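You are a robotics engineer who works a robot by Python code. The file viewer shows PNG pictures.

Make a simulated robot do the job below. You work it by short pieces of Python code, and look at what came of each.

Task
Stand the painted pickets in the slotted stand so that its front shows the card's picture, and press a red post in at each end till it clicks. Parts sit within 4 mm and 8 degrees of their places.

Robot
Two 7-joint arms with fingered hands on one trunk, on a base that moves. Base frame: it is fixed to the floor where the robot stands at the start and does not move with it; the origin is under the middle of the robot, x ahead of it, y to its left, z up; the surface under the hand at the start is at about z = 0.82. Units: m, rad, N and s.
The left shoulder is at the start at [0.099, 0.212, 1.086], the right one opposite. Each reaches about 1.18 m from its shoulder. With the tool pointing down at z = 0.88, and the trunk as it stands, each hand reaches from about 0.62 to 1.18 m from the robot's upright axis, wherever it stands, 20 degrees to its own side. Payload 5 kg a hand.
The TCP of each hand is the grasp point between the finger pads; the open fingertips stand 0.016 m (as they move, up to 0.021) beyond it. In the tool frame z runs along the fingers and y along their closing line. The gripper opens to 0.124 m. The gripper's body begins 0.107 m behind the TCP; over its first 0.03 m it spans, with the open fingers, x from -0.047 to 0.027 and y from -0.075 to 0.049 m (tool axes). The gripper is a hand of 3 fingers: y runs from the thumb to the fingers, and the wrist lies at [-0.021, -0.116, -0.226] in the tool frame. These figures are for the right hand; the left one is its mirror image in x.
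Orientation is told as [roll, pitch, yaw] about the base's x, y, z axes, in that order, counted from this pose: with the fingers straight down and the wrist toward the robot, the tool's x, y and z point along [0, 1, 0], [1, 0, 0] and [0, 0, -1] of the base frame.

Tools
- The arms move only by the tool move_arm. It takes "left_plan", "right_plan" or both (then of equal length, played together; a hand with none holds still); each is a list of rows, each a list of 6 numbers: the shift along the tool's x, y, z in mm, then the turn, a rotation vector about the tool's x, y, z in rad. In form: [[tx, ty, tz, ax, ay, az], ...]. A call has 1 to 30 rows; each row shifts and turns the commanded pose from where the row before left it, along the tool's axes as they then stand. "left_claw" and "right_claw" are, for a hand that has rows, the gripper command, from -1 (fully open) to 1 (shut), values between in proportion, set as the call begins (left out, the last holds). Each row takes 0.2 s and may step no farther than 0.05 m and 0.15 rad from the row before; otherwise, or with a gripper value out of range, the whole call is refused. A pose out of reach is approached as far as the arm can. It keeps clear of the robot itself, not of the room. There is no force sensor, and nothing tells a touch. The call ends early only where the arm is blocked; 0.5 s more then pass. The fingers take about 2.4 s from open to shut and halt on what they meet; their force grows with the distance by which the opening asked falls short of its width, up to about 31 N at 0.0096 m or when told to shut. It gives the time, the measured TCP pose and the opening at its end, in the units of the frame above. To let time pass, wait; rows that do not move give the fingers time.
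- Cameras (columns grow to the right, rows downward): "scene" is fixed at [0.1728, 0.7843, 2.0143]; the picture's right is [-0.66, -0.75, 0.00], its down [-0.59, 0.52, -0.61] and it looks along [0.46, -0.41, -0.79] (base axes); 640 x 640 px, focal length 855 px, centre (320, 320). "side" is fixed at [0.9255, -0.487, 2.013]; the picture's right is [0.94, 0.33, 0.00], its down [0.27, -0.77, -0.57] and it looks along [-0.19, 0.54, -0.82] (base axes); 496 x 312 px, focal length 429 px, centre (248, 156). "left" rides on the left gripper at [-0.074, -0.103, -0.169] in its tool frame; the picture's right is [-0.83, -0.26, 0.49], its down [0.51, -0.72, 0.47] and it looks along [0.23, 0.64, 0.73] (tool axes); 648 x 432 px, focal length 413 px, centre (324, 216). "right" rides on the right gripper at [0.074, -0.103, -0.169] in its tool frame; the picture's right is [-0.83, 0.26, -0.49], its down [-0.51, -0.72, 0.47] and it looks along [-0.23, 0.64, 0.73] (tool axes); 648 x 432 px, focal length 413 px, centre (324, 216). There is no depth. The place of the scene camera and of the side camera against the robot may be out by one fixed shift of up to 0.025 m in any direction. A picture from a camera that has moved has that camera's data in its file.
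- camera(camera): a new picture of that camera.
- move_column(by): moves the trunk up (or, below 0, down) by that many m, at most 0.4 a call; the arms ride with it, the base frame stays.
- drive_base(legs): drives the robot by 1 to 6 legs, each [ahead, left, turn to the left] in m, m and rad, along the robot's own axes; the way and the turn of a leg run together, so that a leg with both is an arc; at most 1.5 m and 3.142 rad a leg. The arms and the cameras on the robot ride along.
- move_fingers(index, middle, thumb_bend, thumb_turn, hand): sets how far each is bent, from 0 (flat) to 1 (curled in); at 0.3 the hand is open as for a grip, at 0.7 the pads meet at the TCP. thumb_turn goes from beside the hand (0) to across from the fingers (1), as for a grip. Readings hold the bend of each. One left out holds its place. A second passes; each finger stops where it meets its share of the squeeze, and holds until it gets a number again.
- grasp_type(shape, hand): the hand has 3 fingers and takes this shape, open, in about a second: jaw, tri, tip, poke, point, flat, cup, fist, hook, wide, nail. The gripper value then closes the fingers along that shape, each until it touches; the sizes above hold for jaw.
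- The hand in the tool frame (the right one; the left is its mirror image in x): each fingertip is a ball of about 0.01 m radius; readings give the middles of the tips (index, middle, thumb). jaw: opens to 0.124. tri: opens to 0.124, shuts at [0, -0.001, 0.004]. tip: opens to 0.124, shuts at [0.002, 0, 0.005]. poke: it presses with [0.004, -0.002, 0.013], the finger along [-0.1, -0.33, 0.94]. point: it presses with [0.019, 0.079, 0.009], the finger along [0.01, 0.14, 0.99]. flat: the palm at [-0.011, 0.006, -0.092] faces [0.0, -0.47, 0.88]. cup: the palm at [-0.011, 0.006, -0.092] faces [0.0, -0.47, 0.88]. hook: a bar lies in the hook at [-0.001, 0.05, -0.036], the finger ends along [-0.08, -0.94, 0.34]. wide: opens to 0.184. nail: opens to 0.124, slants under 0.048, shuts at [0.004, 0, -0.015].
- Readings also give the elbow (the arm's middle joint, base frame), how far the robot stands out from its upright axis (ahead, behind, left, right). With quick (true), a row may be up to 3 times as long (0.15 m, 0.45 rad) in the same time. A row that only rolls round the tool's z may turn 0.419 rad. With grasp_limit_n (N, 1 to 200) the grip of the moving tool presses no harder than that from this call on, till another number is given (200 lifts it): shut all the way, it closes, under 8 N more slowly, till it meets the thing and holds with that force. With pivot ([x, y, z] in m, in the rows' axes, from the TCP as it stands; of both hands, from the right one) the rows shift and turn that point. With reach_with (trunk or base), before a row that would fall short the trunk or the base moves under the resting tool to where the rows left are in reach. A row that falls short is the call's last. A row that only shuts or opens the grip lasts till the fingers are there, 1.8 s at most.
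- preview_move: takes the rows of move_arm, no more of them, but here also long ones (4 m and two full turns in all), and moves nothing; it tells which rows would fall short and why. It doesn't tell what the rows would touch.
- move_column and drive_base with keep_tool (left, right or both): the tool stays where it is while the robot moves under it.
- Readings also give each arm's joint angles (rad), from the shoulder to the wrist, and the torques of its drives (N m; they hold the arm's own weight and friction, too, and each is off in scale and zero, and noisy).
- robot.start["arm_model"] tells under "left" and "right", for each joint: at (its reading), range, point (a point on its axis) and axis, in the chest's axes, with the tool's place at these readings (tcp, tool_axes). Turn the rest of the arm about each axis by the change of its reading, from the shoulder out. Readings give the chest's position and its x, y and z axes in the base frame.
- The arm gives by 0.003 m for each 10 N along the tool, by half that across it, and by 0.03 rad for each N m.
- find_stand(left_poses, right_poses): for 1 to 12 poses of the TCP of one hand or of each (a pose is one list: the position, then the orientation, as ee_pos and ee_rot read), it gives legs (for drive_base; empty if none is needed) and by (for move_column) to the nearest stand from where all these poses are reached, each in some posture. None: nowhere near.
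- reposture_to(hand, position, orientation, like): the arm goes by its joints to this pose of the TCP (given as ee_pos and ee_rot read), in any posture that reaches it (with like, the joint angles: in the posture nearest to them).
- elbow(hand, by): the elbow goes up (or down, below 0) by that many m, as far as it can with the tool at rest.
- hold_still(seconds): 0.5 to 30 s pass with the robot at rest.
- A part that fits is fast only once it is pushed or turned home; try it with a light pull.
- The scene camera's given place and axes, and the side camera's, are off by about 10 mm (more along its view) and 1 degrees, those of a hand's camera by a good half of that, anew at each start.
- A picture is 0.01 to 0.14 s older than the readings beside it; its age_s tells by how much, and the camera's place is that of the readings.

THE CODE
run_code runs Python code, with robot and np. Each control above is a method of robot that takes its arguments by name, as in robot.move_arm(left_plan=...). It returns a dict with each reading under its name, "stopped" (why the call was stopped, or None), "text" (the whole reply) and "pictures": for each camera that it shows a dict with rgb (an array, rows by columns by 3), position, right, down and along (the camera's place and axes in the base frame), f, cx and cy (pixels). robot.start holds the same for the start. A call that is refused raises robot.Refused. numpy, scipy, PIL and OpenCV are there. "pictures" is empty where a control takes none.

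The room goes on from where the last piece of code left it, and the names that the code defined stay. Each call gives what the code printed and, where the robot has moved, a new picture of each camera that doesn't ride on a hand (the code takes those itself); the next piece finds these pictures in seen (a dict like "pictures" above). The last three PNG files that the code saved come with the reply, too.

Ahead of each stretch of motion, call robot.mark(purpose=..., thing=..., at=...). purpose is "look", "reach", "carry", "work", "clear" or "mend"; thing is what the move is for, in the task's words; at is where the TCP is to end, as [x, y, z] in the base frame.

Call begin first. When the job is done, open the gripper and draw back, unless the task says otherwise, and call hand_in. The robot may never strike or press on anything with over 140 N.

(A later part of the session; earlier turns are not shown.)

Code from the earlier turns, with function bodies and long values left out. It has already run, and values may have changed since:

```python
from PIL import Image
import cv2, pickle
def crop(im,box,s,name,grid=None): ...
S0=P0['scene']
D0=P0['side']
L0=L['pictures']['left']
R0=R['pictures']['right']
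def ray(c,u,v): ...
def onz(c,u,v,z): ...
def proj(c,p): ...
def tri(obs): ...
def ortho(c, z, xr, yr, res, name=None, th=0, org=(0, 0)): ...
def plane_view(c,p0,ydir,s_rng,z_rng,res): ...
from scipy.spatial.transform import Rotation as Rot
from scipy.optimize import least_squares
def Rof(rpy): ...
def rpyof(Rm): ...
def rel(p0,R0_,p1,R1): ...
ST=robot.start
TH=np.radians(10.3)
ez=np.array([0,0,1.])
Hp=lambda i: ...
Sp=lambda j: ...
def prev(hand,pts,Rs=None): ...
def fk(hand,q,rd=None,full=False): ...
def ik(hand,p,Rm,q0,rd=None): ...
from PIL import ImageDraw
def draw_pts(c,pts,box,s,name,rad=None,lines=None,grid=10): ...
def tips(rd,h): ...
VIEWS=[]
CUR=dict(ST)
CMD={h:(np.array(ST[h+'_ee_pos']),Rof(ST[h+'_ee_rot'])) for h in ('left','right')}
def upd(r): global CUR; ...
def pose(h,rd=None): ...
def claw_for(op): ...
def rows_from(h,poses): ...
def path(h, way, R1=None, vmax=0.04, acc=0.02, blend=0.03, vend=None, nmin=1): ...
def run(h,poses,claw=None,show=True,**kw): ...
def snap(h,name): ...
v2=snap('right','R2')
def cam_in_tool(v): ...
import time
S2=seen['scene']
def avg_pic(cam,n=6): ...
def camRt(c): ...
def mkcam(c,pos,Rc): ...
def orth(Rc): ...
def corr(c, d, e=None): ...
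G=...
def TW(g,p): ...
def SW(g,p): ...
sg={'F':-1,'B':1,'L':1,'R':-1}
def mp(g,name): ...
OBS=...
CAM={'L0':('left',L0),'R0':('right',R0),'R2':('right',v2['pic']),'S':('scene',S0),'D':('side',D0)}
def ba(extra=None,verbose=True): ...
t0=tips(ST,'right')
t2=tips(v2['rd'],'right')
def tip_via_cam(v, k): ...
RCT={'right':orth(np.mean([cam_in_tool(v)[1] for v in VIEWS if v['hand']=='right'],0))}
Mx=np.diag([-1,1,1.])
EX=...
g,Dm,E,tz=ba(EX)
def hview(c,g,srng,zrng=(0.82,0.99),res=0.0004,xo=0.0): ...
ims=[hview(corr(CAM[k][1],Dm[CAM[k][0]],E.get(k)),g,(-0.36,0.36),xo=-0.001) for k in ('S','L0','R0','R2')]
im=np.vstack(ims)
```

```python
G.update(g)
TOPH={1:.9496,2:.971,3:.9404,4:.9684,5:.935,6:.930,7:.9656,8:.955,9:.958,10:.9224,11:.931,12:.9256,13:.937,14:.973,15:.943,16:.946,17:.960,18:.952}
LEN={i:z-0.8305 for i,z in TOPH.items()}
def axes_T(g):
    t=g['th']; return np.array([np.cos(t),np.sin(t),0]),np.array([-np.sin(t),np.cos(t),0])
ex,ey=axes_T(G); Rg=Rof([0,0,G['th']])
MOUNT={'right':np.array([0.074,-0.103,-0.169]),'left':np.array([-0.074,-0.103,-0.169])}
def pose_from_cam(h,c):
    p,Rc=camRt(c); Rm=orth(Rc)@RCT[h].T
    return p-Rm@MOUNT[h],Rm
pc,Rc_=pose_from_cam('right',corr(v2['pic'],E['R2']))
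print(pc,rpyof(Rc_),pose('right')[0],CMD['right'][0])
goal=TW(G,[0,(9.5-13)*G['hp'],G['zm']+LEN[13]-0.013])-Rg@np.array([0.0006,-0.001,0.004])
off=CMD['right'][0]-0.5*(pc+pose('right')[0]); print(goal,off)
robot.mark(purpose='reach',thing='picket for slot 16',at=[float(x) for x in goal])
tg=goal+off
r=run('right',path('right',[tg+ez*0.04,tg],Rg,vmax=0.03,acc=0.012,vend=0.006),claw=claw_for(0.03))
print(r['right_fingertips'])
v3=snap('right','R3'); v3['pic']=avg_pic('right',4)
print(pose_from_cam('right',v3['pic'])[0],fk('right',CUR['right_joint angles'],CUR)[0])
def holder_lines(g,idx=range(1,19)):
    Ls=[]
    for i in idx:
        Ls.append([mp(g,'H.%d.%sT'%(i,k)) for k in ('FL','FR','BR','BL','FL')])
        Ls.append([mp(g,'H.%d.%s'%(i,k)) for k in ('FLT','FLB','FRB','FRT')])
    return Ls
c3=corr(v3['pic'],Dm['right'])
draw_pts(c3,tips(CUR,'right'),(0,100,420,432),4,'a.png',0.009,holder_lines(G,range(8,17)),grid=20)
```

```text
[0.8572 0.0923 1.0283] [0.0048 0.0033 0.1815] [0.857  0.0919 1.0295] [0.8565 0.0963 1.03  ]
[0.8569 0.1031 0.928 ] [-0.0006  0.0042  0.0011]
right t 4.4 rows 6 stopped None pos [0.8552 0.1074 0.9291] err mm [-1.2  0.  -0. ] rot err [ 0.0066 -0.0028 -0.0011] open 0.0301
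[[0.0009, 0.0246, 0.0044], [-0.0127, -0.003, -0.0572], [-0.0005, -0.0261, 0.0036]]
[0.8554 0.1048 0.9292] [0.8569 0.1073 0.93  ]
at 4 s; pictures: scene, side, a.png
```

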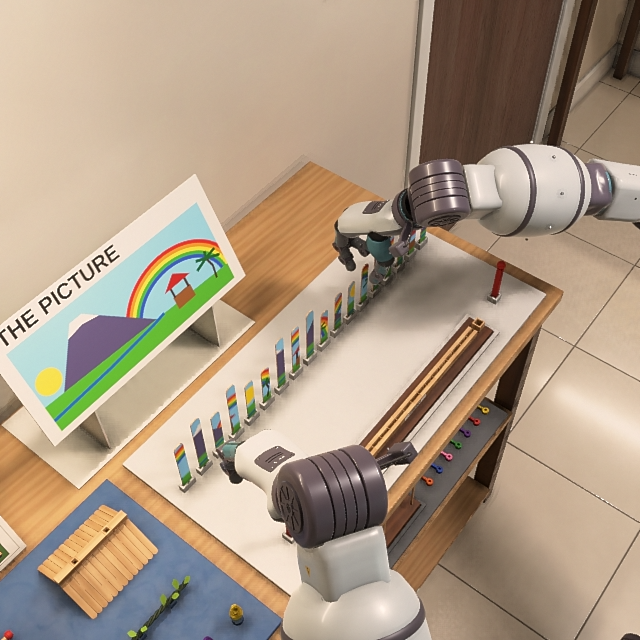

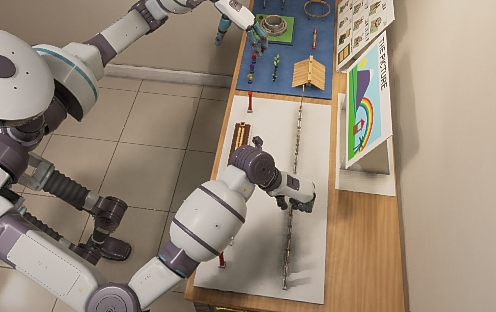

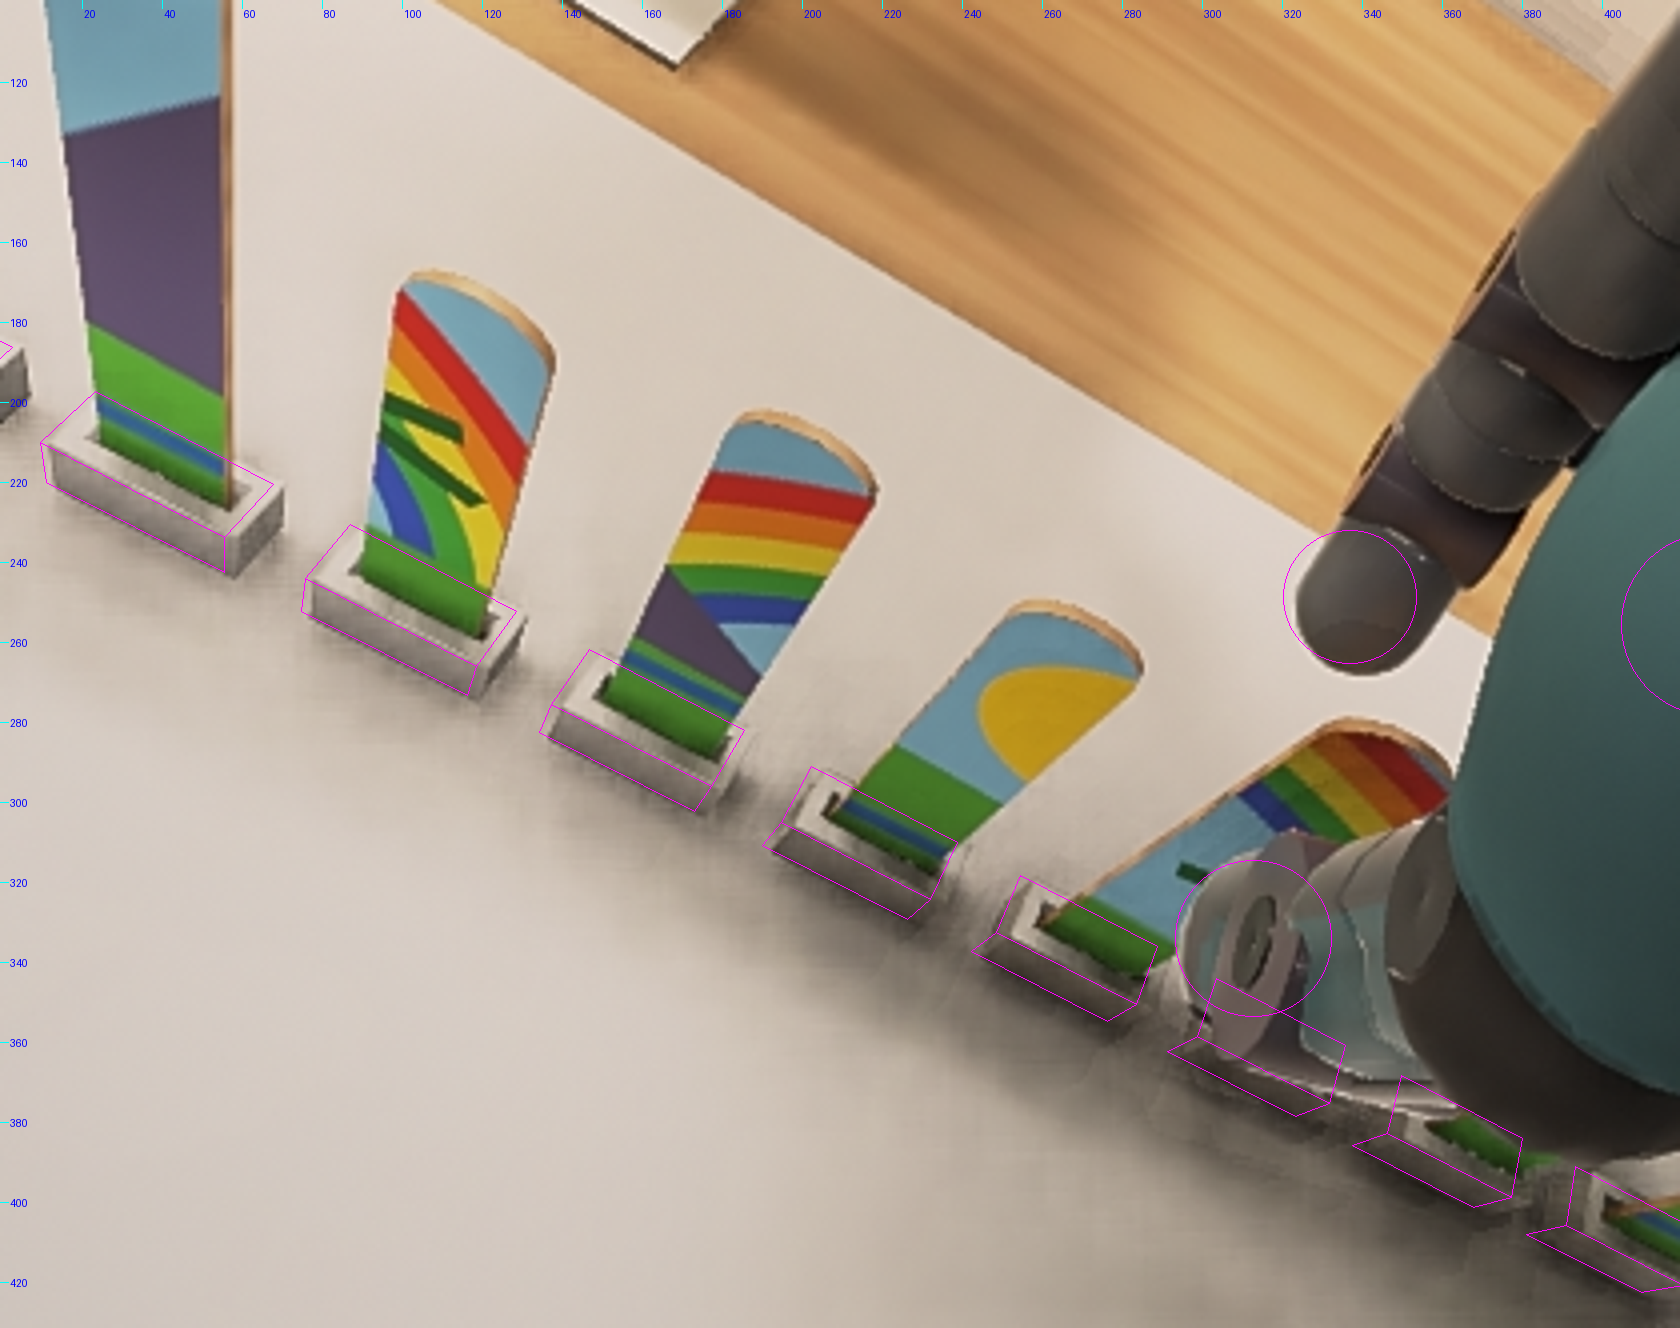

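```python
from scipy import ndimage as ndi
G.update(dict(sw=0.0021,dv=0.0004,si=0.0056,pw=0.009,pt=0.001))
HANDPOLY={'right':np.array([(445,50),(415,90),(318,245),(322,272),(338,285),(330,300),(290,318),(284,372),(330,402),(420,415),(500,395),(648,432),(648,50)],float)}
HANDPOLY['left']=np.array([(648-x,y+10) for x,y in HANDPOLY['right']])
def scene_edges(g,what='HSM'):
    Eg=[]  # (A,B,tag)
    if 'H' in what:
        for i in range(1,19):
            y=(9.5-i)*g['hp']; d,l,z0,z1=g['hd'],g['hl'],g['zm'],g['zm']+g['hh']
            Eg+=[((-d,y+l,z1),(-d,y-l,z1),'Hft'),((-d,y+l,z0),(-d,y-l,z0),'Hfb'),((-d,y+l,z1),(d,y+l,z1),'Hlt'),((-d,y-l,z1),(d,y-l,z1),'Hrt'),((-d,y+l,z1),(-d,y+l,z0),'Hlv'),((-d,y-l,z1),(-d,y-l,z0),'Hrv')]
    if 'M' in what:
        z=g['zm']; Eg+=[((g['mx1'],g['my0'],z),(g['mx1'],g['my1'],z),'Mb')]
    A=TW(g,np.array([e[0] for e in Eg]).reshape(-1,3));B=TW(g,np.array([e[1] for e in Eg]).reshape(-1,3));T=[e[2] for e in Eg]
    if 'S' in what:
        Eg=[]; L=9*g['sp']; w,zr,zb=g['rw'],g['zr'],g['zb']
        Eg+=[((w,L,zr),(w,-L,zr),'Rb'),((-w,L,zr),(-w,-L,zr),'Rf'),((w,L,zr),(-w,L,zr),'Rl'),((w,-L,zr),(-w,-L,zr),'Rr')]
        for j in range(1,19):
            y=(9.5-j)*g['sp']; hl=g['sp']/2-g['dv']; s=g['sw']
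            Eg+=[((-s,y+hl,zr),(-s,y-hl,zr),'Sf'),((s,y+hl,zr),(s,y-hl,zr),'Sb'),((-s,y+hl,zr),(s,y+hl,zr),'Sl'),((-s,y-hl,zr),(s,y-hl,zr),'Sr')]
        for sy in (g['so'],-g['so']):
            for h,t in ((g['sh'],'Ko'),(g['si'],'Ki')):
                q=[(-h,sy+h,g['zs']),(h,sy+h,g['zs']),(h,sy-h,g['zs']),(-h,sy-h,g['zs'])]
                Eg+=[(q[k],q[(k+1)%4],t) for k in range(4)]
        bx,by=g['bx'],g['by']
        Eg+=[((bx,by,zb),(bx,-by,zb),'Bb')]
        A=np.vstack([A,SW(g,np.array([e[0] for e in Eg]))]);B=np.vstack([B,SW(g,np.array([e[1] for e in Eg]))]);T+=[e[2] for e in Eg]
    return A,B,np.array(T)
WHERE={i:('H',i) for i in range(1,19)}   # picket (by first holder) -> place
def picket_outline(L,w=0.009,n=9):
    a=np.linspace(0,np.pi,n)
    return np.vstack([[(w,0)],np.c_[w*np.cos(a),L-w+w*np.sin(a)],[(-w,0)]])  # (left, up)
def occl_mask(c,g,where,hand=None,extra=()):
    m=np.zeros(c['rgb'].shape[:2],np.uint8)
    for i,(k,j) in where.items():
        o=picket_outline(LEN[i])
        if k=='H': z0=g['zm'];zl=z0+g['hh']+0.001; f=lambda p:TW(g,p); y=(9.5-j)*g['hp']
        elif k=='S': z0=g['zb'];zl=g['zr']; f=lambda p:SW(g,p); y=(9.5-j)*g['sp']
        else: continue
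        Pw=np.vstack([f(np.c_[np.full(len(o),x),y+o[:,0],np.maximum(z0+o[:,1],zl)]) for x in (-0.0015,0.002)])
        if ((Pw-c['position'])@c['along']).min()<0.02: continue
        cv2.fillConvexPoly(m,cv2.convexHull(np.round(np.clip(proj(c,Pw),-3000,3000)).astype(np.int32)),1)
    for Pw in extra: cv2.fillConvexPoly(m,cv2.convexHull(np.round(proj(c,Pw)).astype(np.int32)),1)
    m=cv2.dilate(m,np.ones((5,5),np.uint8))
    if hand in HANDPOLY: cv2.fillPoly(m,[HANDPOLY[hand].astype(np.int32)],1)
    return m
def prep(c):
    if 'f32' not in c or c.get('f32id')!=id(c['rgb']):
        c['f32']=cv2.GaussianBlur(c['rgb'].astype(np.float32),(0,0),0.5); c['f32id']=id(c['rgb'])
    return c['f32']
def samples(c,A,B,mask,step=3.0,margin=1.5):
    idx=[];ts=[]
    da=(A-c['position'])@c['along'];db=(B-c['position'])@c['along']
    for k in range(len(A)):
        if max(da[k],db[k])<0.05: continue
        Ln=np.linalg.norm(A[k]-B[k]); dmin=max(min(da[k],db[k]),0.2)
        if Ln>0.05: t=np.linspace(0.01,0.99,int(Ln*c['f']/dmin/step))
        else:
            lp=np.linalg.norm(proj(c,A[k])-proj(c,B[k]))
            if lp<2*margin+0.5 or lp>400: continue
            n=max(1,int((lp-2*margin)/step)+1); t=np.linspace(margin/lp,1-margin/lp,n) if n>1 else np.array([.5])
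        idx+=[k]*len(t); ts+=list(t)
    idx=np.array(idx,int);ts=np.array(ts)
    Pw=A[idx]+(B[idx]-A[idx])*ts[:,None]; uv=proj(c,Pw)
    Hh,Ww=mask.shape
    ok=((Pw-c['position'])@c['along']>0.05)&(uv[:,0]>4)&(uv[:,0]<Ww-5)&(uv[:,1]>4)&(uv[:,1]<Hh-5)
    ok[ok]=mask[np.round(uv[ok,1]).astype(int),np.round(uv[ok,0]).astype(int)]==0
    idx,ts,uv,Pw=idx[ok],ts[ok],uv[ok],Pw[ok]
    d=B[idx]-A[idx]; tg=proj(c,Pw+1e-4*d/np.linalg.norm(d,axis=1,keepdims=True))-uv; tg/=np.linalg.norm(tg,axis=1,keepdims=True)
    return idx,ts,uv,tg
def profiles(c,uv,tg,rng):
    im=prep(c); nr=np.c_[-tg[:,1],tg[:,0]]; s=np.arange(-rng-0.5,rng+0.51,0.25); acc=0
    for a in (-1,0,1):
        q=uv[:,None,:]+a*tg[:,None,:]+s[None,:,None]*nr[:,None,:]
        acc=acc+cv2.remap(im,q[...,0].astype(np.float32),q[...,1].astype(np.float32),cv2.INTER_CUBIC,borderMode=cv2.BORDER_REPLICATE)
    pr=acc/3; gr=pr[:,4:]-pr[:,:-4]
    return nr,s[2:-2],gr
POL={'Hft':-1,'Hfb':1,'Rb':1,'Rf':-1,'Sf':1,'Sb':-1,'Bb':-1}   # brightness step, going down the picture
def find_edges(c,uv,tg,rng,pol=None,thr=8):
    nr,s,gr=profiles(c,uv,tg,rng); mag=np.linalg.norm(gr,axis=2)
    if pol is not None:
        sgn=np.sign(gr.sum(2))*pol[:,None]; mag=np.where(sgn<0,0,mag)
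    pk=np.zeros_like(mag,bool); pk[:,1:-1]=(mag[:,1:-1]>=mag[:,:-2])&(mag[:,1:-1]>mag[:,2:])
    sc=np.where(pk,mag*np.exp(-0.5*(s/(rng*0.7))**2),0); k=np.clip(sc.argmax(1),1,len(s)-2); n=np.arange(len(k))
    a,b,cc=mag[n,k-1],mag[n,k],mag[n,k+1]; off=s[k]+0.25*np.clip(0.5*(a-cc)/np.minimum(a-2*b+cc,-1e-6),-1,1)
    w=np.where((sc.max(1)>0)&(b>thr),np.clip(b/40,0.2,1),0)
    return uv+off[:,None]*nr,nr,w
def measure(c,g,hand,where,rng,what='HSM',extra=()):
    A,B,T=scene_edges(g,what); idx,ts,uv,tg=samples(c,A,B,occl_mask(c,g,where,hand,extra))
    if len(idx)==0: return None
    pol=np.array([POL.get(t,0) for t in T[idx]],float)
    pol=np.where(T[idx]=='Sl',1,np.where(T[idx]=='Sr',-1,pol))
    # Sl/Sr run front to back: their normal points to the right of the stand
    pol=np.where(T[idx]=='Sl',-1,np.where(T[idx]=='Sr',1,pol))
    q,nr,w=find_edges(c,uv,tg,rng,pol); k=w>0
    return dict(idx=idx[k],ts=ts[k],q=q[k],nr=nr[k],w=w[k],tag=T[idx][k])
def resid(c,A,B,m):
    Pw=A[m['idx']]+(B[m['idx']]-A[m['idx']])*m['ts'][:,None]
    return ((proj(c,Pw)-m['q'])*m['nr']).sum(1)
SIGE=np.array([.0012]*3+[.0015]*3)
def locate(v,g=None,what='HSM',extra=(),e0=None,verbose=True):
    g=g or G; h=v['hand']; e=np.zeros(6) if e0 is None else e0.copy(); A,B,T=scene_edges(g,what)
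    for rng in (4,3,2,1.5,1.5):
        m=measure(corr(v['pic'],Dm[h],e),g,h,v['where'],rng,what,extra)
        f=lambda x: np.r_[resid(corr(v['pic'],Dm[h],x),A,B,m)*m['w']/0.6,x/SIGE]
        e=least_squares(f,e,loss='soft_l1',f_scale=1 if rng>2 else 0.5,x_scale=0.001).x
    v['e']=e; v['m']=m; v['cam']=corr(v['pic'],Dm[h],e); r=resid(v['cam'],A,B,m)
    if verbose: print(v['n'],'n',len(r),'mad %.2f'%np.median(np.abs(r)),'e',np.round(e*1000,1))
    return v['cam']
def show_fit(v,box,s,name,g=None,what='HSM',lines=(),dots=True):
    g=g or G; c=v['cam']; A,B,T=scene_edges(g,what); crop(c['rgb'],box,s,name,20 if s<6 else 10)
    a=Image.open(name); d=ImageDraw.Draw(a); tr=lambda uv:((uv[0]-box[0]+.5)*s,(uv[1]-box[1]+.5)*s)
    if dots:
        m=v['m']; uv=proj(c,A[m['idx']]+(B[m['idx']]-A[m['idx']])*m['ts'][:,None])
        for p,q in zip(uv,m['q']):
            X,Y=tr(p); d.ellipse([X-1,Y-1,X+1,Y+1],fill=(255,0,255)); d.line([tr(p),tr(q)],fill=(0,255,255))
    for ln,col in lines: d.line([tr(p) for p in proj(c,np.array(ln))],fill=col)
    a.save(name)
for v in VIEWS: v['where']=dict(WHERE)
VIEWS[:]=[v for v in VIEWS if v['n']!='R1']
for v in VIEWS: locate(v,e0=E.get(v['n']))
show_fit(v3,(0,150,330,380),5,'a.png'); show_fit(VIEWS[1],(480,140,648,320),8,'b.png')
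```

```text
R0 n 495 mad 0.29 e [  2.6 -12.7  -3.2 -24.5  -2.7  -8. ]
L0 n 431 mad 0.33 e [ 1.7  0.2  0.5 -0.4 -3.1 -1.4]
R2 n 346 mad 0.17 e [ -1.8  -5.2   4.  -14.3  -2.9  -5.9]
R3 n 368 mad 0.18 e [-2.2 -1.8  3.1 -5.2 -2.6 -1.5]
at 4 s; pictures: a.png, b.png
```

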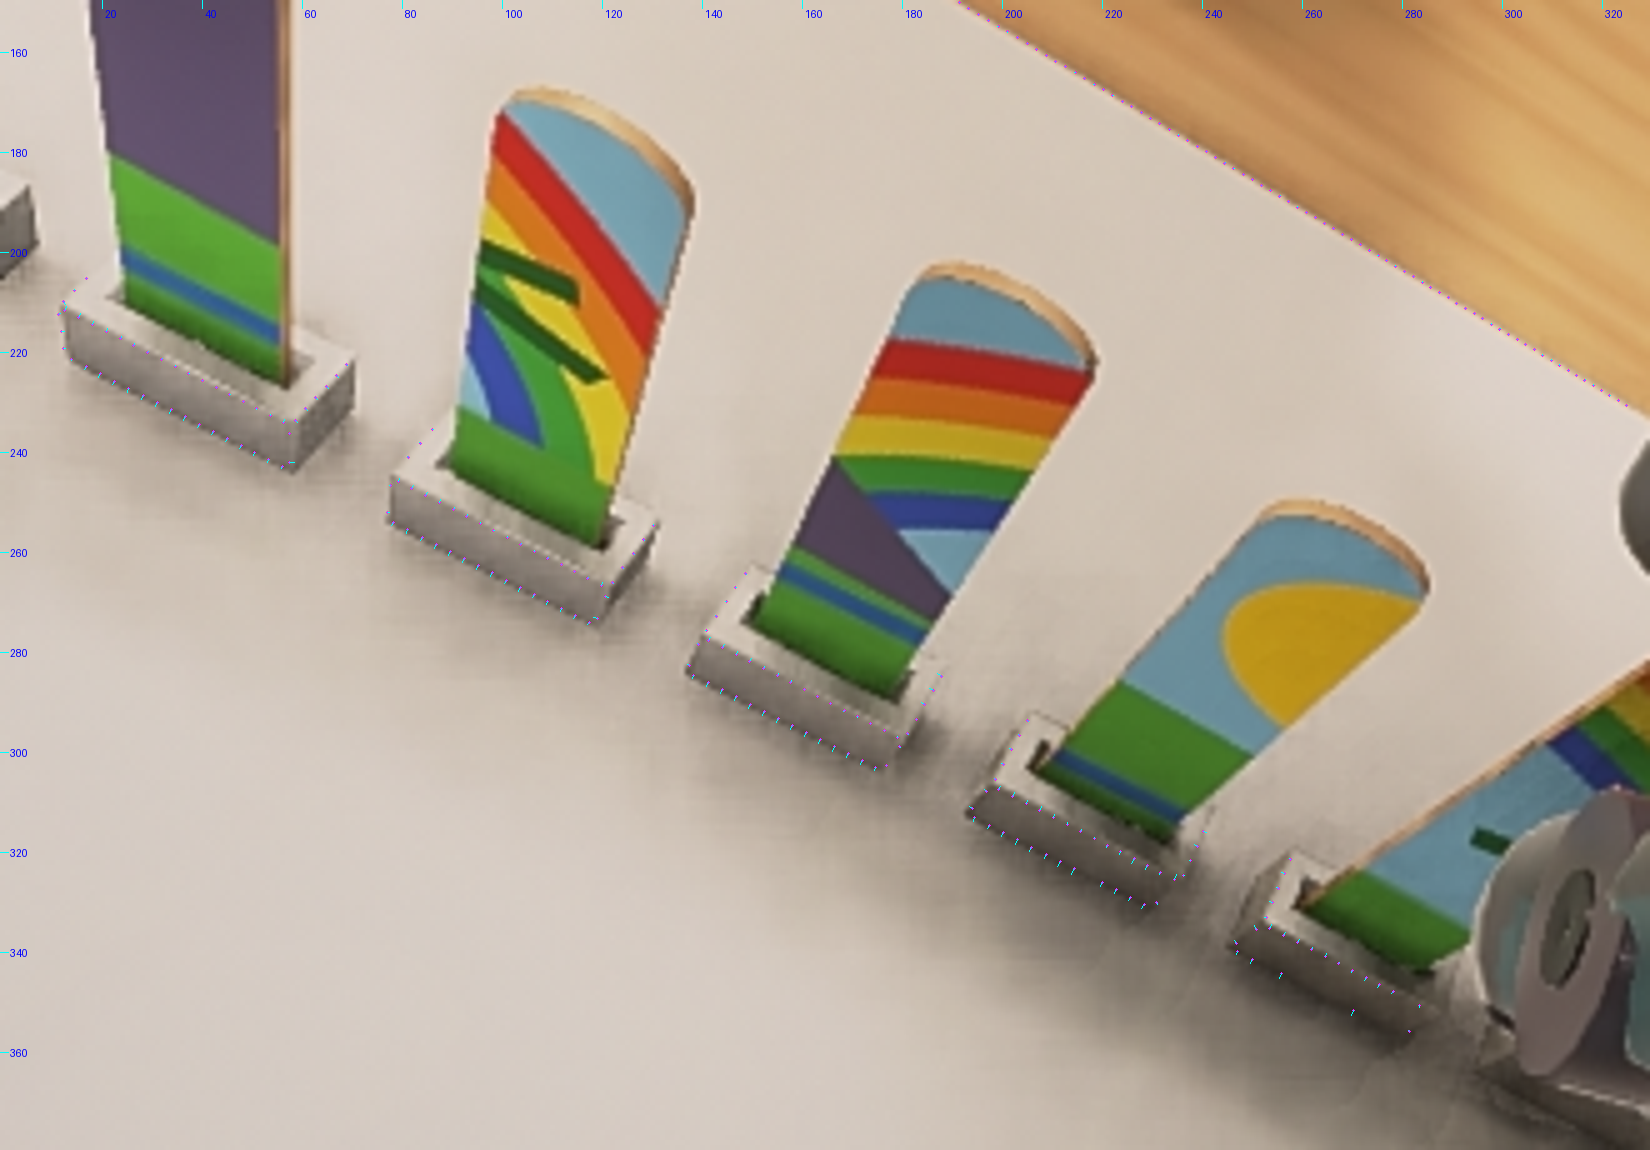

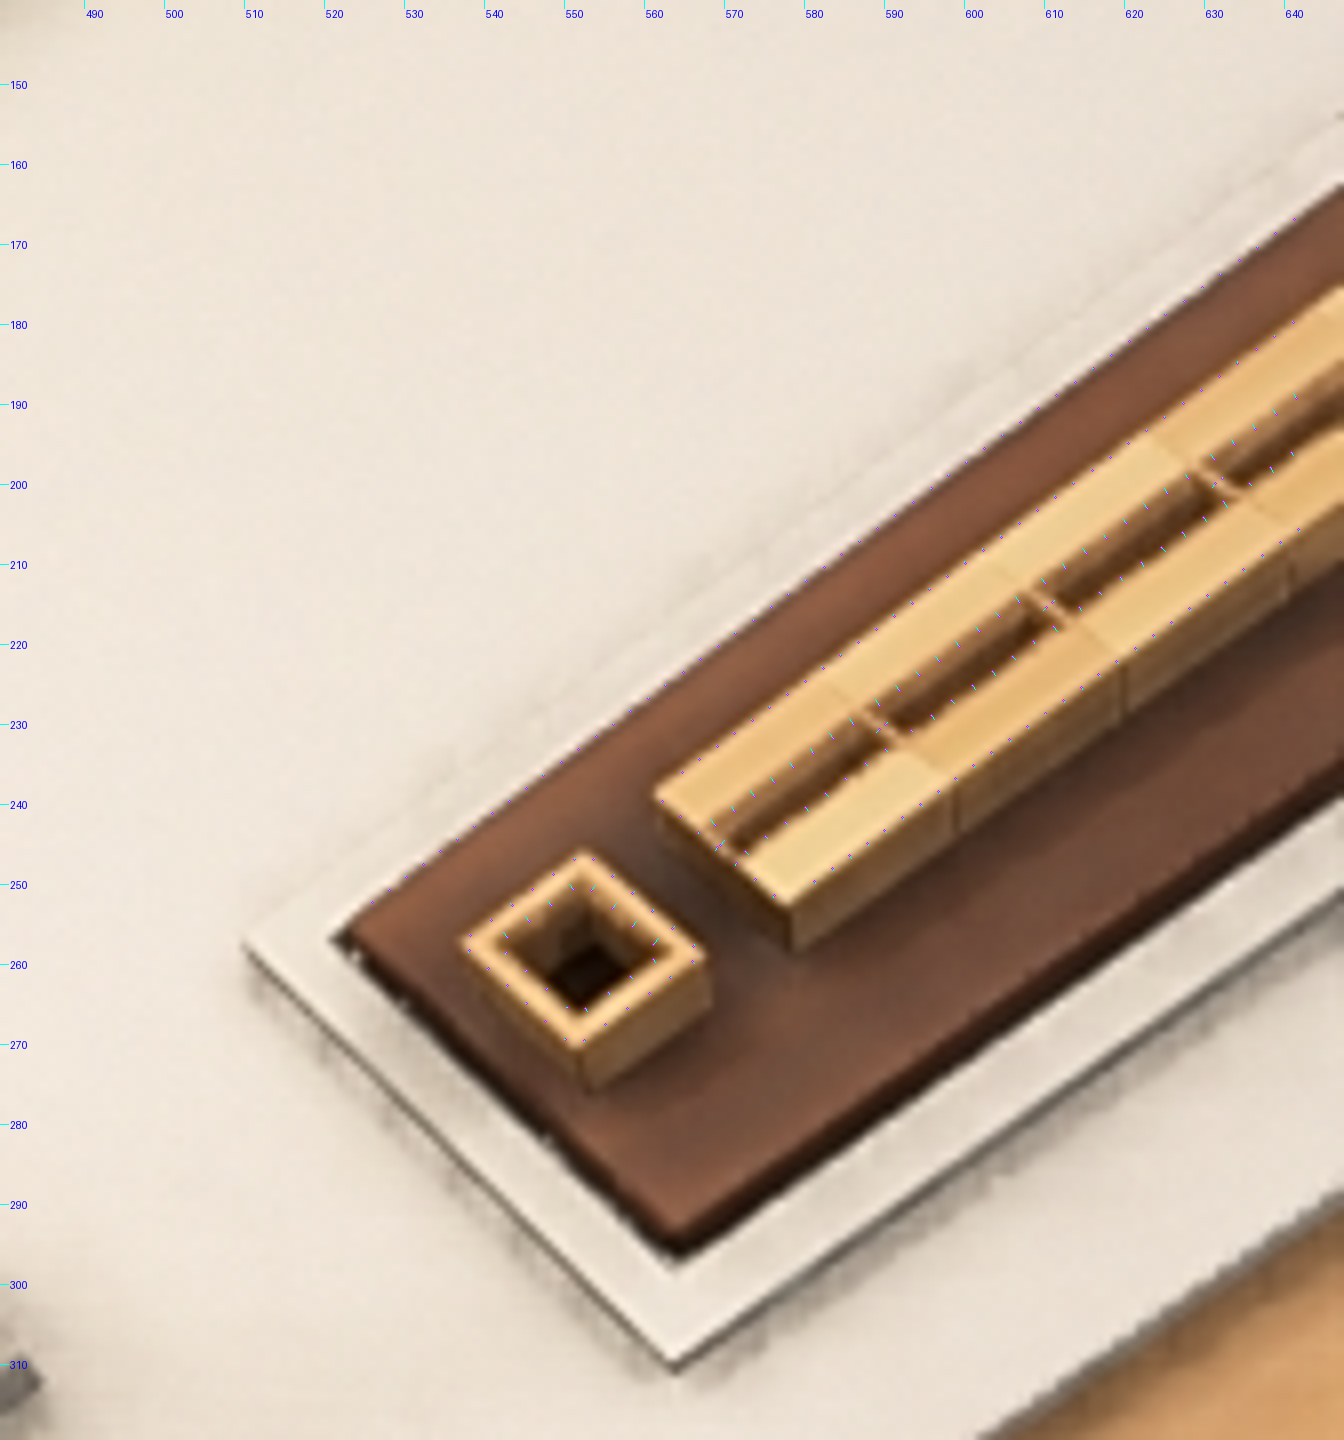

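```python
def fuse(v):
    h=v['hand']
    if 'raw' not in v: v['raw']=v['pic']
    p1,R1=pose_from_cam(h,v['raw']); p2,R2=pose(h,v['rd'])
    Rm=orth(R1+R2); p=(p1+p2)/2
    v['p0']=p; v['R0']=Rm
    v['pic']=mkcam(v['raw'],p+Rm@MOUNT[h],Rm@RCT[h])
def hand_of(v):  # hand pose after the fit
    return pose_from_cam(v['hand'],corr(v['pic'],v['e']))
for v in VIEWS: fuse(v); v['e']=np.zeros(6)
VN={v['n']:v for v in VIEWS}
def tipobs(v,k,uv,sig): return (v['n'],np.array(v['rd'][v['hand']+'_fingertips'][k]),np.array(uv),sig)
TIPS=[tipobs(VN['R0'],0,(350,184.5),1.2),tipobs(VN['R0'],1,(381.3,205.2),1.2),tipobs(v2,0,(341.8,247),1.2),tipobs(v3,0,(340.3,250.6),1.2),tipobs(VN['L0'],0,(303.2,193.3),1.2),tipobs(VN['L0'],1,(271.5,213.5),1.2)]
FIXT=[(k,p,np.array(uv),s) for k,p,uv,s in EX if k in 'SD']
SIGE=np.array([.0008]*3+[.0012]*3)
WTAG={'Mb':0.35,'Bb':0.4,'Rb':0.6,'Rf':0.6,'Hfb':0.6}
def ew(m): return m['w']*np.array([WTAG.get(t,1.0) for t in m['tag']])
G['mth']=0.0
_se=scene_edges
def joint(views,rngs=(3,2,1.5),verbose=True):
    keys=[k for k in G if k not in('pw','pt','mth')]; cams=['left','right','scene','side']
    x=np.r_[[G[k] for k in keys],np.concatenate([Dm[c] for c in cams]),np.concatenate([v['e'] for v in views]),0.0]
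    G0=dict(G)
    def unp(x):
        g={**G,**dict(zip(keys,x))}; n=len(keys)
        D={c:x[n+6*i:n+6*i+6] for i,c in enumerate(cams)}; n+=24
        return g,D,{v['n']:x[n+6*i:n+6*i+6] for i,v in enumerate(views)},x[-1]
    def f(x,rep=False):
        g,D,Ee,tz=unp(x); res=[]; A,B,T=scene_edges(g)
        cs={v['n']:corr(v['pic'],D[v['hand']],Ee[v['n']]) for v in views}; cs['S']=corr(S0,D['scene']); cs['D']=corr(D0,D['side'])
        for k,o in OBS.items():
            if k not in cs: continue
            r=proj(cs[k],np.array([mp(g,n) for n in o]))-np.array(list(o.values())); res.append(r.ravel()/0.6)
            if rep: print(k,'points rms %.2f'%np.sqrt((r**2).mean()))
        for v in views:
            r=resid(cs[v['n']],A,B,v['m']); res.append(r*ew(v['m'])/0.8); res.append(Ee[v['n']]/SIGE)
            if rep: print(v['n'],'edges',len(r),'mad %.2f'%np.median(np.abs(r)),'e',np.round(Ee[v['n']]*1000,1))
        for k,p,uv,sig in FIXT: res.append((proj(cs[k],p+ez*tz)-uv)/sig)
        for k,pt,uv,sig in TIPS:
            h=VN[k]['hand']; c=corr(mkcam(VN[k]['pic'],MOUNT[h],RCT[h]),D[h]); r=proj(c,pt-ez*tz)-uv; res.append(r/sig)
            if rep: print('tip',k,np.round(r,1))
        for c in cams: res.append(D[c]/(np.array([.005]*3+[.01]*3) if c in('left','right') else np.array([.015]*3+[.017]*3)))
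        res.append([tz/0.001,(g['zm']-0.824)/0.01]); res.append([(g[k]-G0[k])/0.02 for k in keys])
        return np.concatenate(res)
    for rng in rngs:
        g,D,Ee,tz=unp(x)
        for v in views: v['m']=measure(corr(v['pic'],D[v['hand']],Ee[v['n']]),g,v['hand'],v['where'],rng,'HSM',v.get('extra',()))
        x=least_squares(f,x,loss='soft_l1',f_scale=1.0,x_scale=0.001,max_nfev=12).x
    if verbose: f(x,True)
    g,D,Ee,tz=unp(x); G.update(g); Dm.update(D)
    for v in views: v['e']=Ee[v['n']].copy(); v['cam']=corr(v['pic'],D[v['hand']],v['e'])
    print({k:round(float(G[k]),4) for k in keys if k[-1] not in 'xyz' or len(k)<3}); print({k:np.round(d*1000,1) for k,d in D.items()},tz)
t=time.time(); joint(VIEWS,(4,3,2,1.5)); print(time.time()-t)
def toT(p):
    ex,ey=axes_T(G); d=np.asarray(p)-[G['X0'],G['Y0'],0]; return np.array([d@ex,d@ey,d[2]])
for v in VIEWS:
    p,Rm=hand_of(v); print(v['n'],p,'cam',np.round((pose_from_cam(v['hand'],v['raw'])[0]-p)*1000,1),'ee',np.round((pose(v['hand'],v['rd'])[0]-p)*1000,1),'fk',np.round((fk(v['hand'],v['rd'][v['hand']+'_joint angles'])[0]-p)*1000,1))
p,Rm=hand_of(v3); print(toT(p+Rm@np.array([0.0004,-0.0007,0.004]))-[0,(9.5-13)*G['hp'],G['zm']+LEN[13]],rpyof(Rm))
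```

```text
L0 points rms 0.45
S points rms 0.56
R0 points rms 0.36
R2 points rms 0.45
D points rms 0.20
R0 edges 509 mad 0.18 e [ 1.5  0.1 -0.3 -0.2  0.9  0.8]
L0 edges 451 mad 0.21 e [-0.1 -1.   0.1  0.3 -0.1 -0.1]
R2 edges 357 mad 0.15 e [-0.5 -0.5  0.1  0.1 -0.6 -1. ]
R3 edges 378 mad 0.11 e [-0.5  0.1  0.3  0.3 -0.3  0.1]
tip R0 [-1.4 -0. ]
tip R0 [0.5 0.2]
tip R2 [0.3 0.2]
tip R3 [ 0.5 -0. ]
tip L0 [ 1.1 -0.1]
tip L0 [-0.9  1.7]
{'X0': 0.8299, 'Y0': 0.2334, 'th': 0.1875, 'zm': 0.8314, 'hp': 0.0379, 'hl': 0.0132, 'hd': 0.0052, 'hh': 0.0132, 'mx0': -0.2485, 'mx1': 0.1085, 'my0': -0.3577, 'my1': 0.3576, 'sx': -0.1941, 'sy': 0.0003, 'sth': 0.0, 'sp': 0.021, 'rw': 0.0089, 'zr': 0.8578, 'so': 0.2067, 'sh': 0.0083, 'zs': 0.858, 'bx': 0.0255, 'by': 0.2196, 'zb': 0.8405, 'wx': 0.0335, 'wy': 0.228, 'sw': 0.0026, 'dv': 0.0007, 'si': 0.006}
{'left': array([  1. ,   0.9,   4.5,  -5. , -10.2,  -7.6]), 'right': array([ 1.4,  8.3,  2.1,  1.3, -8.6, -4.7]), 'scene': array([  1.6,  11.4, -18.8,  13.3, -11.5,   4.5]), 'side': array([ 0.5, -2.9, 16.8,  1.3,  5. , 13.1])} 0.0001848444636574279
13.0498366355896
R0 [0.7383 0.0207 1.0925] cam [-0.4  0.8 -1.3] ee [ 0.2  1.8 -0.6] fk [ 1.4 -0.3  0. ]
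L0 [0.5467 0.5335 1.0722] cam [-1.7  1.8 -1.3] ee [-0.1 -0.9  0.4] fk [ 2.2 -0.4  1.2]
R2 [0.8573 0.0925 1.029 ] cam [ 0.  -1.  -0.2] ee [-0.3 -0.6  0.5] fk [ 1.7 -0.   2.1]
R3 [0.8552 0.1065 0.9286] cam [ 0.2 -1.7  0.6] ee [-0.   0.9  0.5] fk [ 2.4  0.1 -0.3]
[ 0.0005  0.0037 -0.0133] [ 0.0054 -0.002   0.1894]
at 4 s; pictures: none, as the robot has not moved
```

```python
ex,ey=axes_T(G); Rg=Rof([0,0,G['th']])
tg=CMD['right'][0]-ey*0.0037-ex*0.0005
r=run('right',[(tg,CMD['right'][1])])
r=run('right',[CMD['right']],claw=1.0,grasp_limit_n=12)
print(r['right_fingertips'],r['right_bend'])
def look(h,name,n=3,what='HSM',extra=(),fit=True):
    v=snap(h,name); v['pic']=avg_pic(h,n); v['where']=dict(WHERE); v['extra']=extra; fuse(v); VN[name]=v; v['e']=np.zeros(6); v['cam']=corr(v['pic'],Dm[h])
    if fit: locate(v,what=what,extra=extra)
    return v
def locate(v,g=None,what='HSM',extra=(),e0=None,verbose=True):
    g=g or G; h=v['hand']; e=np.zeros(6) if e0 is None else e0.copy(); A,B,T=scene_edges(g,what)
    for rng in (4,3,2,1.5,1.5):
        m=measure(corr(v['pic'],Dm[h],e),g,h,v['where'],rng,what,extra); w=ew(m)
        f=lambda x: np.r_[resid(corr(v['pic'],Dm[h],x),A,B,m)*w/0.8,x/SIGE]
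        e=least_squares(f,e,loss='soft_l1',f_scale=1,x_scale=0.001).x
    v['e']=e; v['m']=m; v['cam']=corr(v['pic'],Dm[h],e); r=resid(v['cam'],A,B,m)
    if verbose: print(v['n'],'n',len(r),'mad %.2f'%np.median(np.abs(r)),'e',np.round(e*1000,1))
    return v['cam']
v4=look('right','R4')
p,Rm=hand_of(v4); print(toT(p+Rm@np.array([0.0004,-0.0007,0.004]))-[0,(9.5-13)*G['hp'],G['zm']+LEN[13]],rpyof(Rm), p-CMD['right'][0])
show_fit(v4,(200,220,400,380),7,'a.png')
```

```text
right t 5.2 rows 1 stopped None pos [0.8561 0.1044 0.9291] err mm [-0.5  0.8 -0. ] rot err [ 0.0066 -0.0028 -0.0011] open 0.0301
right t 7.1 rows 1 stopped None pos [0.8563 0.1045 0.9287] err mm [-0.3  0.9 -0.4] rot err [ 0.0066 -0.0028 -0.0011] open 0.0014
[[0.0032, 0.0085, 0.0046], [-0.0133, -0.0045, -0.0603], [0.0004, -0.0094, 0.0031]] [0.7, 0.95, 0.71, 1.0]
R4 n 376 mad 0.12 e [ 0.3  0.3  0.   0.   0.2 -0. ]
[ 0.0001  0.0006 -0.0134] [ 0.0057 -0.0022  0.1888] [-0.0011 -0.0003 -0.0005]
at 7 s; pictures: scene, side, a.png
```

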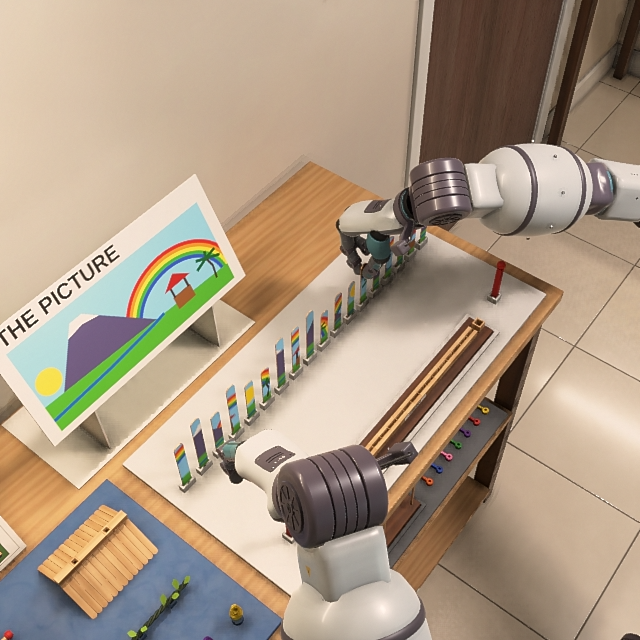

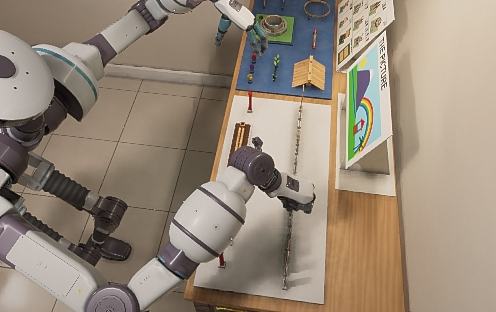

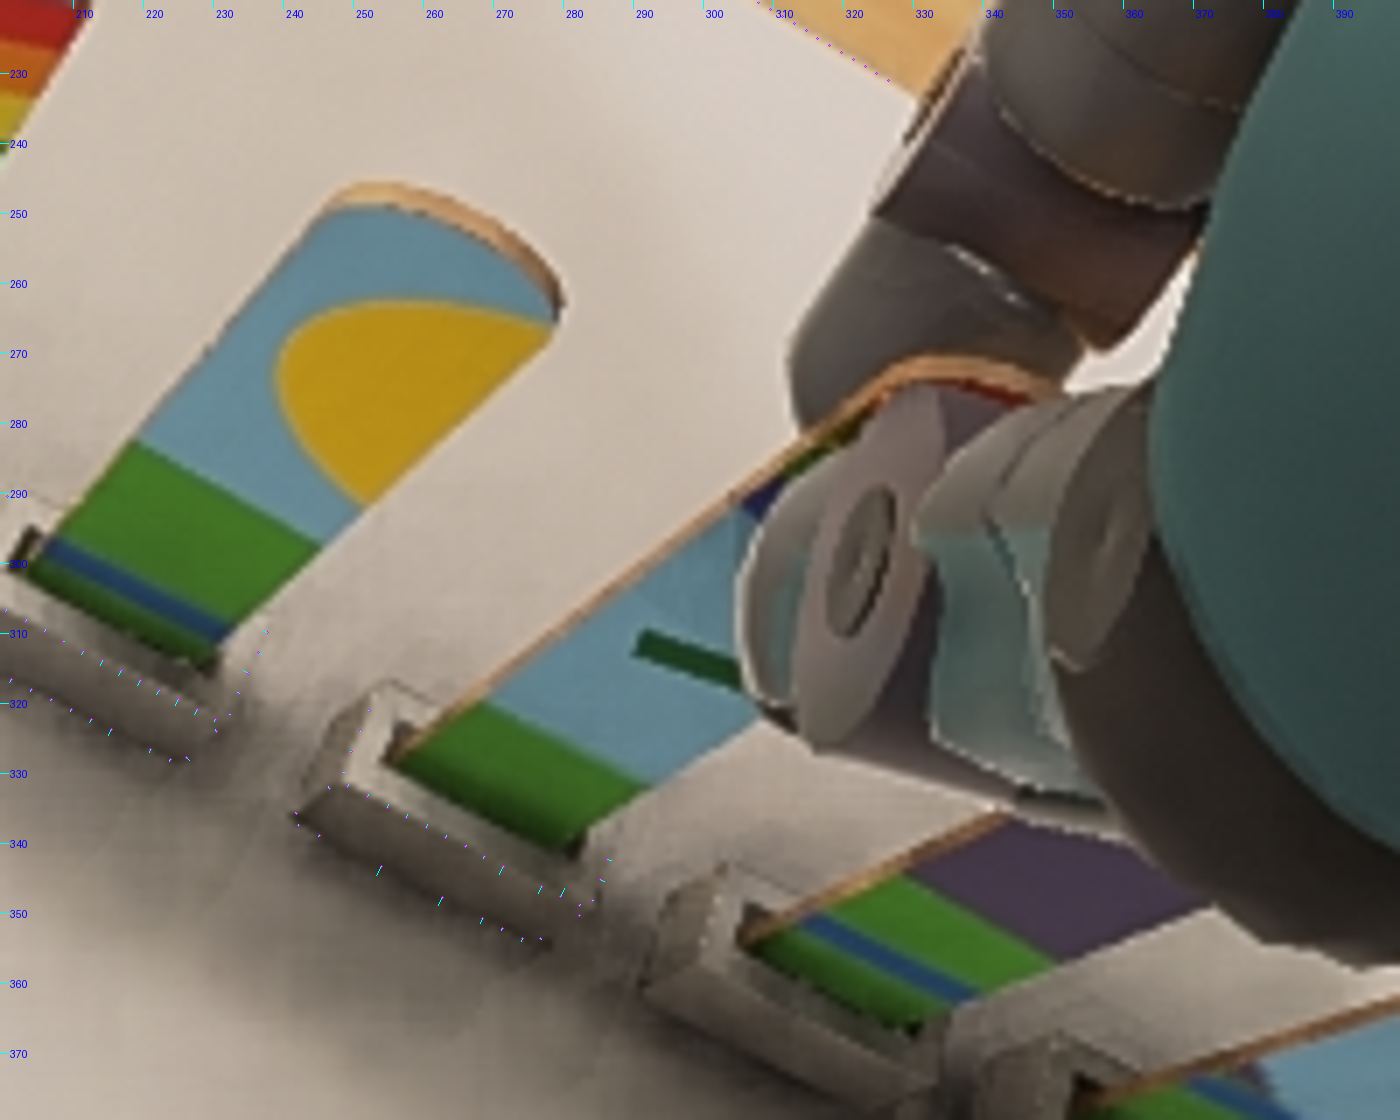

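```python
def slot_pt(j,z): return SW(G,[0,(9.5-j)*G['sp'],z])
def hold_pt(i,z): return TW(G,[0,(9.5-i)*G['hp'],z])
pg=CMD['right'][0].copy()
dxy=slot_pt(16,0)-hold_pt(13,0)
lift=G['zr']+0.018-G['zm']
tg=pg+dxy+ez*lift
robot.mark(purpose='carry',thing='picket for slot 16',at=[float(x) for x in pg+dxy+ez*0.009])
r=run('right',path('right',[pg+ez*(lift+0.005),tg],Rg,vmax=0.035,acc=0.01,blend=0.025,vend=0.005))
WHERE[13]=('hand',0)
print(r['right_fingertips'])
v5=look('right','R5',fit=False)
crop(v5['pic']['rgb'],(0,0,648,432),2.5,'a.png',20)
crop(v5['pic']['rgb'],(200,250,380,400),8,'b.png',10)
```

```text
right t 9.6 rows 10 stopped None pos [0.6645 0.065  0.9733] err mm [-2.   1.  -0.2] rot err [-0.0008 -0.0012  0.0015] open 0.0013
[[0.0032, 0.0085, 0.0046], [-0.0125, -0.0039, -0.0714], [0.0004, -0.0094, 0.0031]]
at 10 s; pictures: scene, side, a.png, b.png
```

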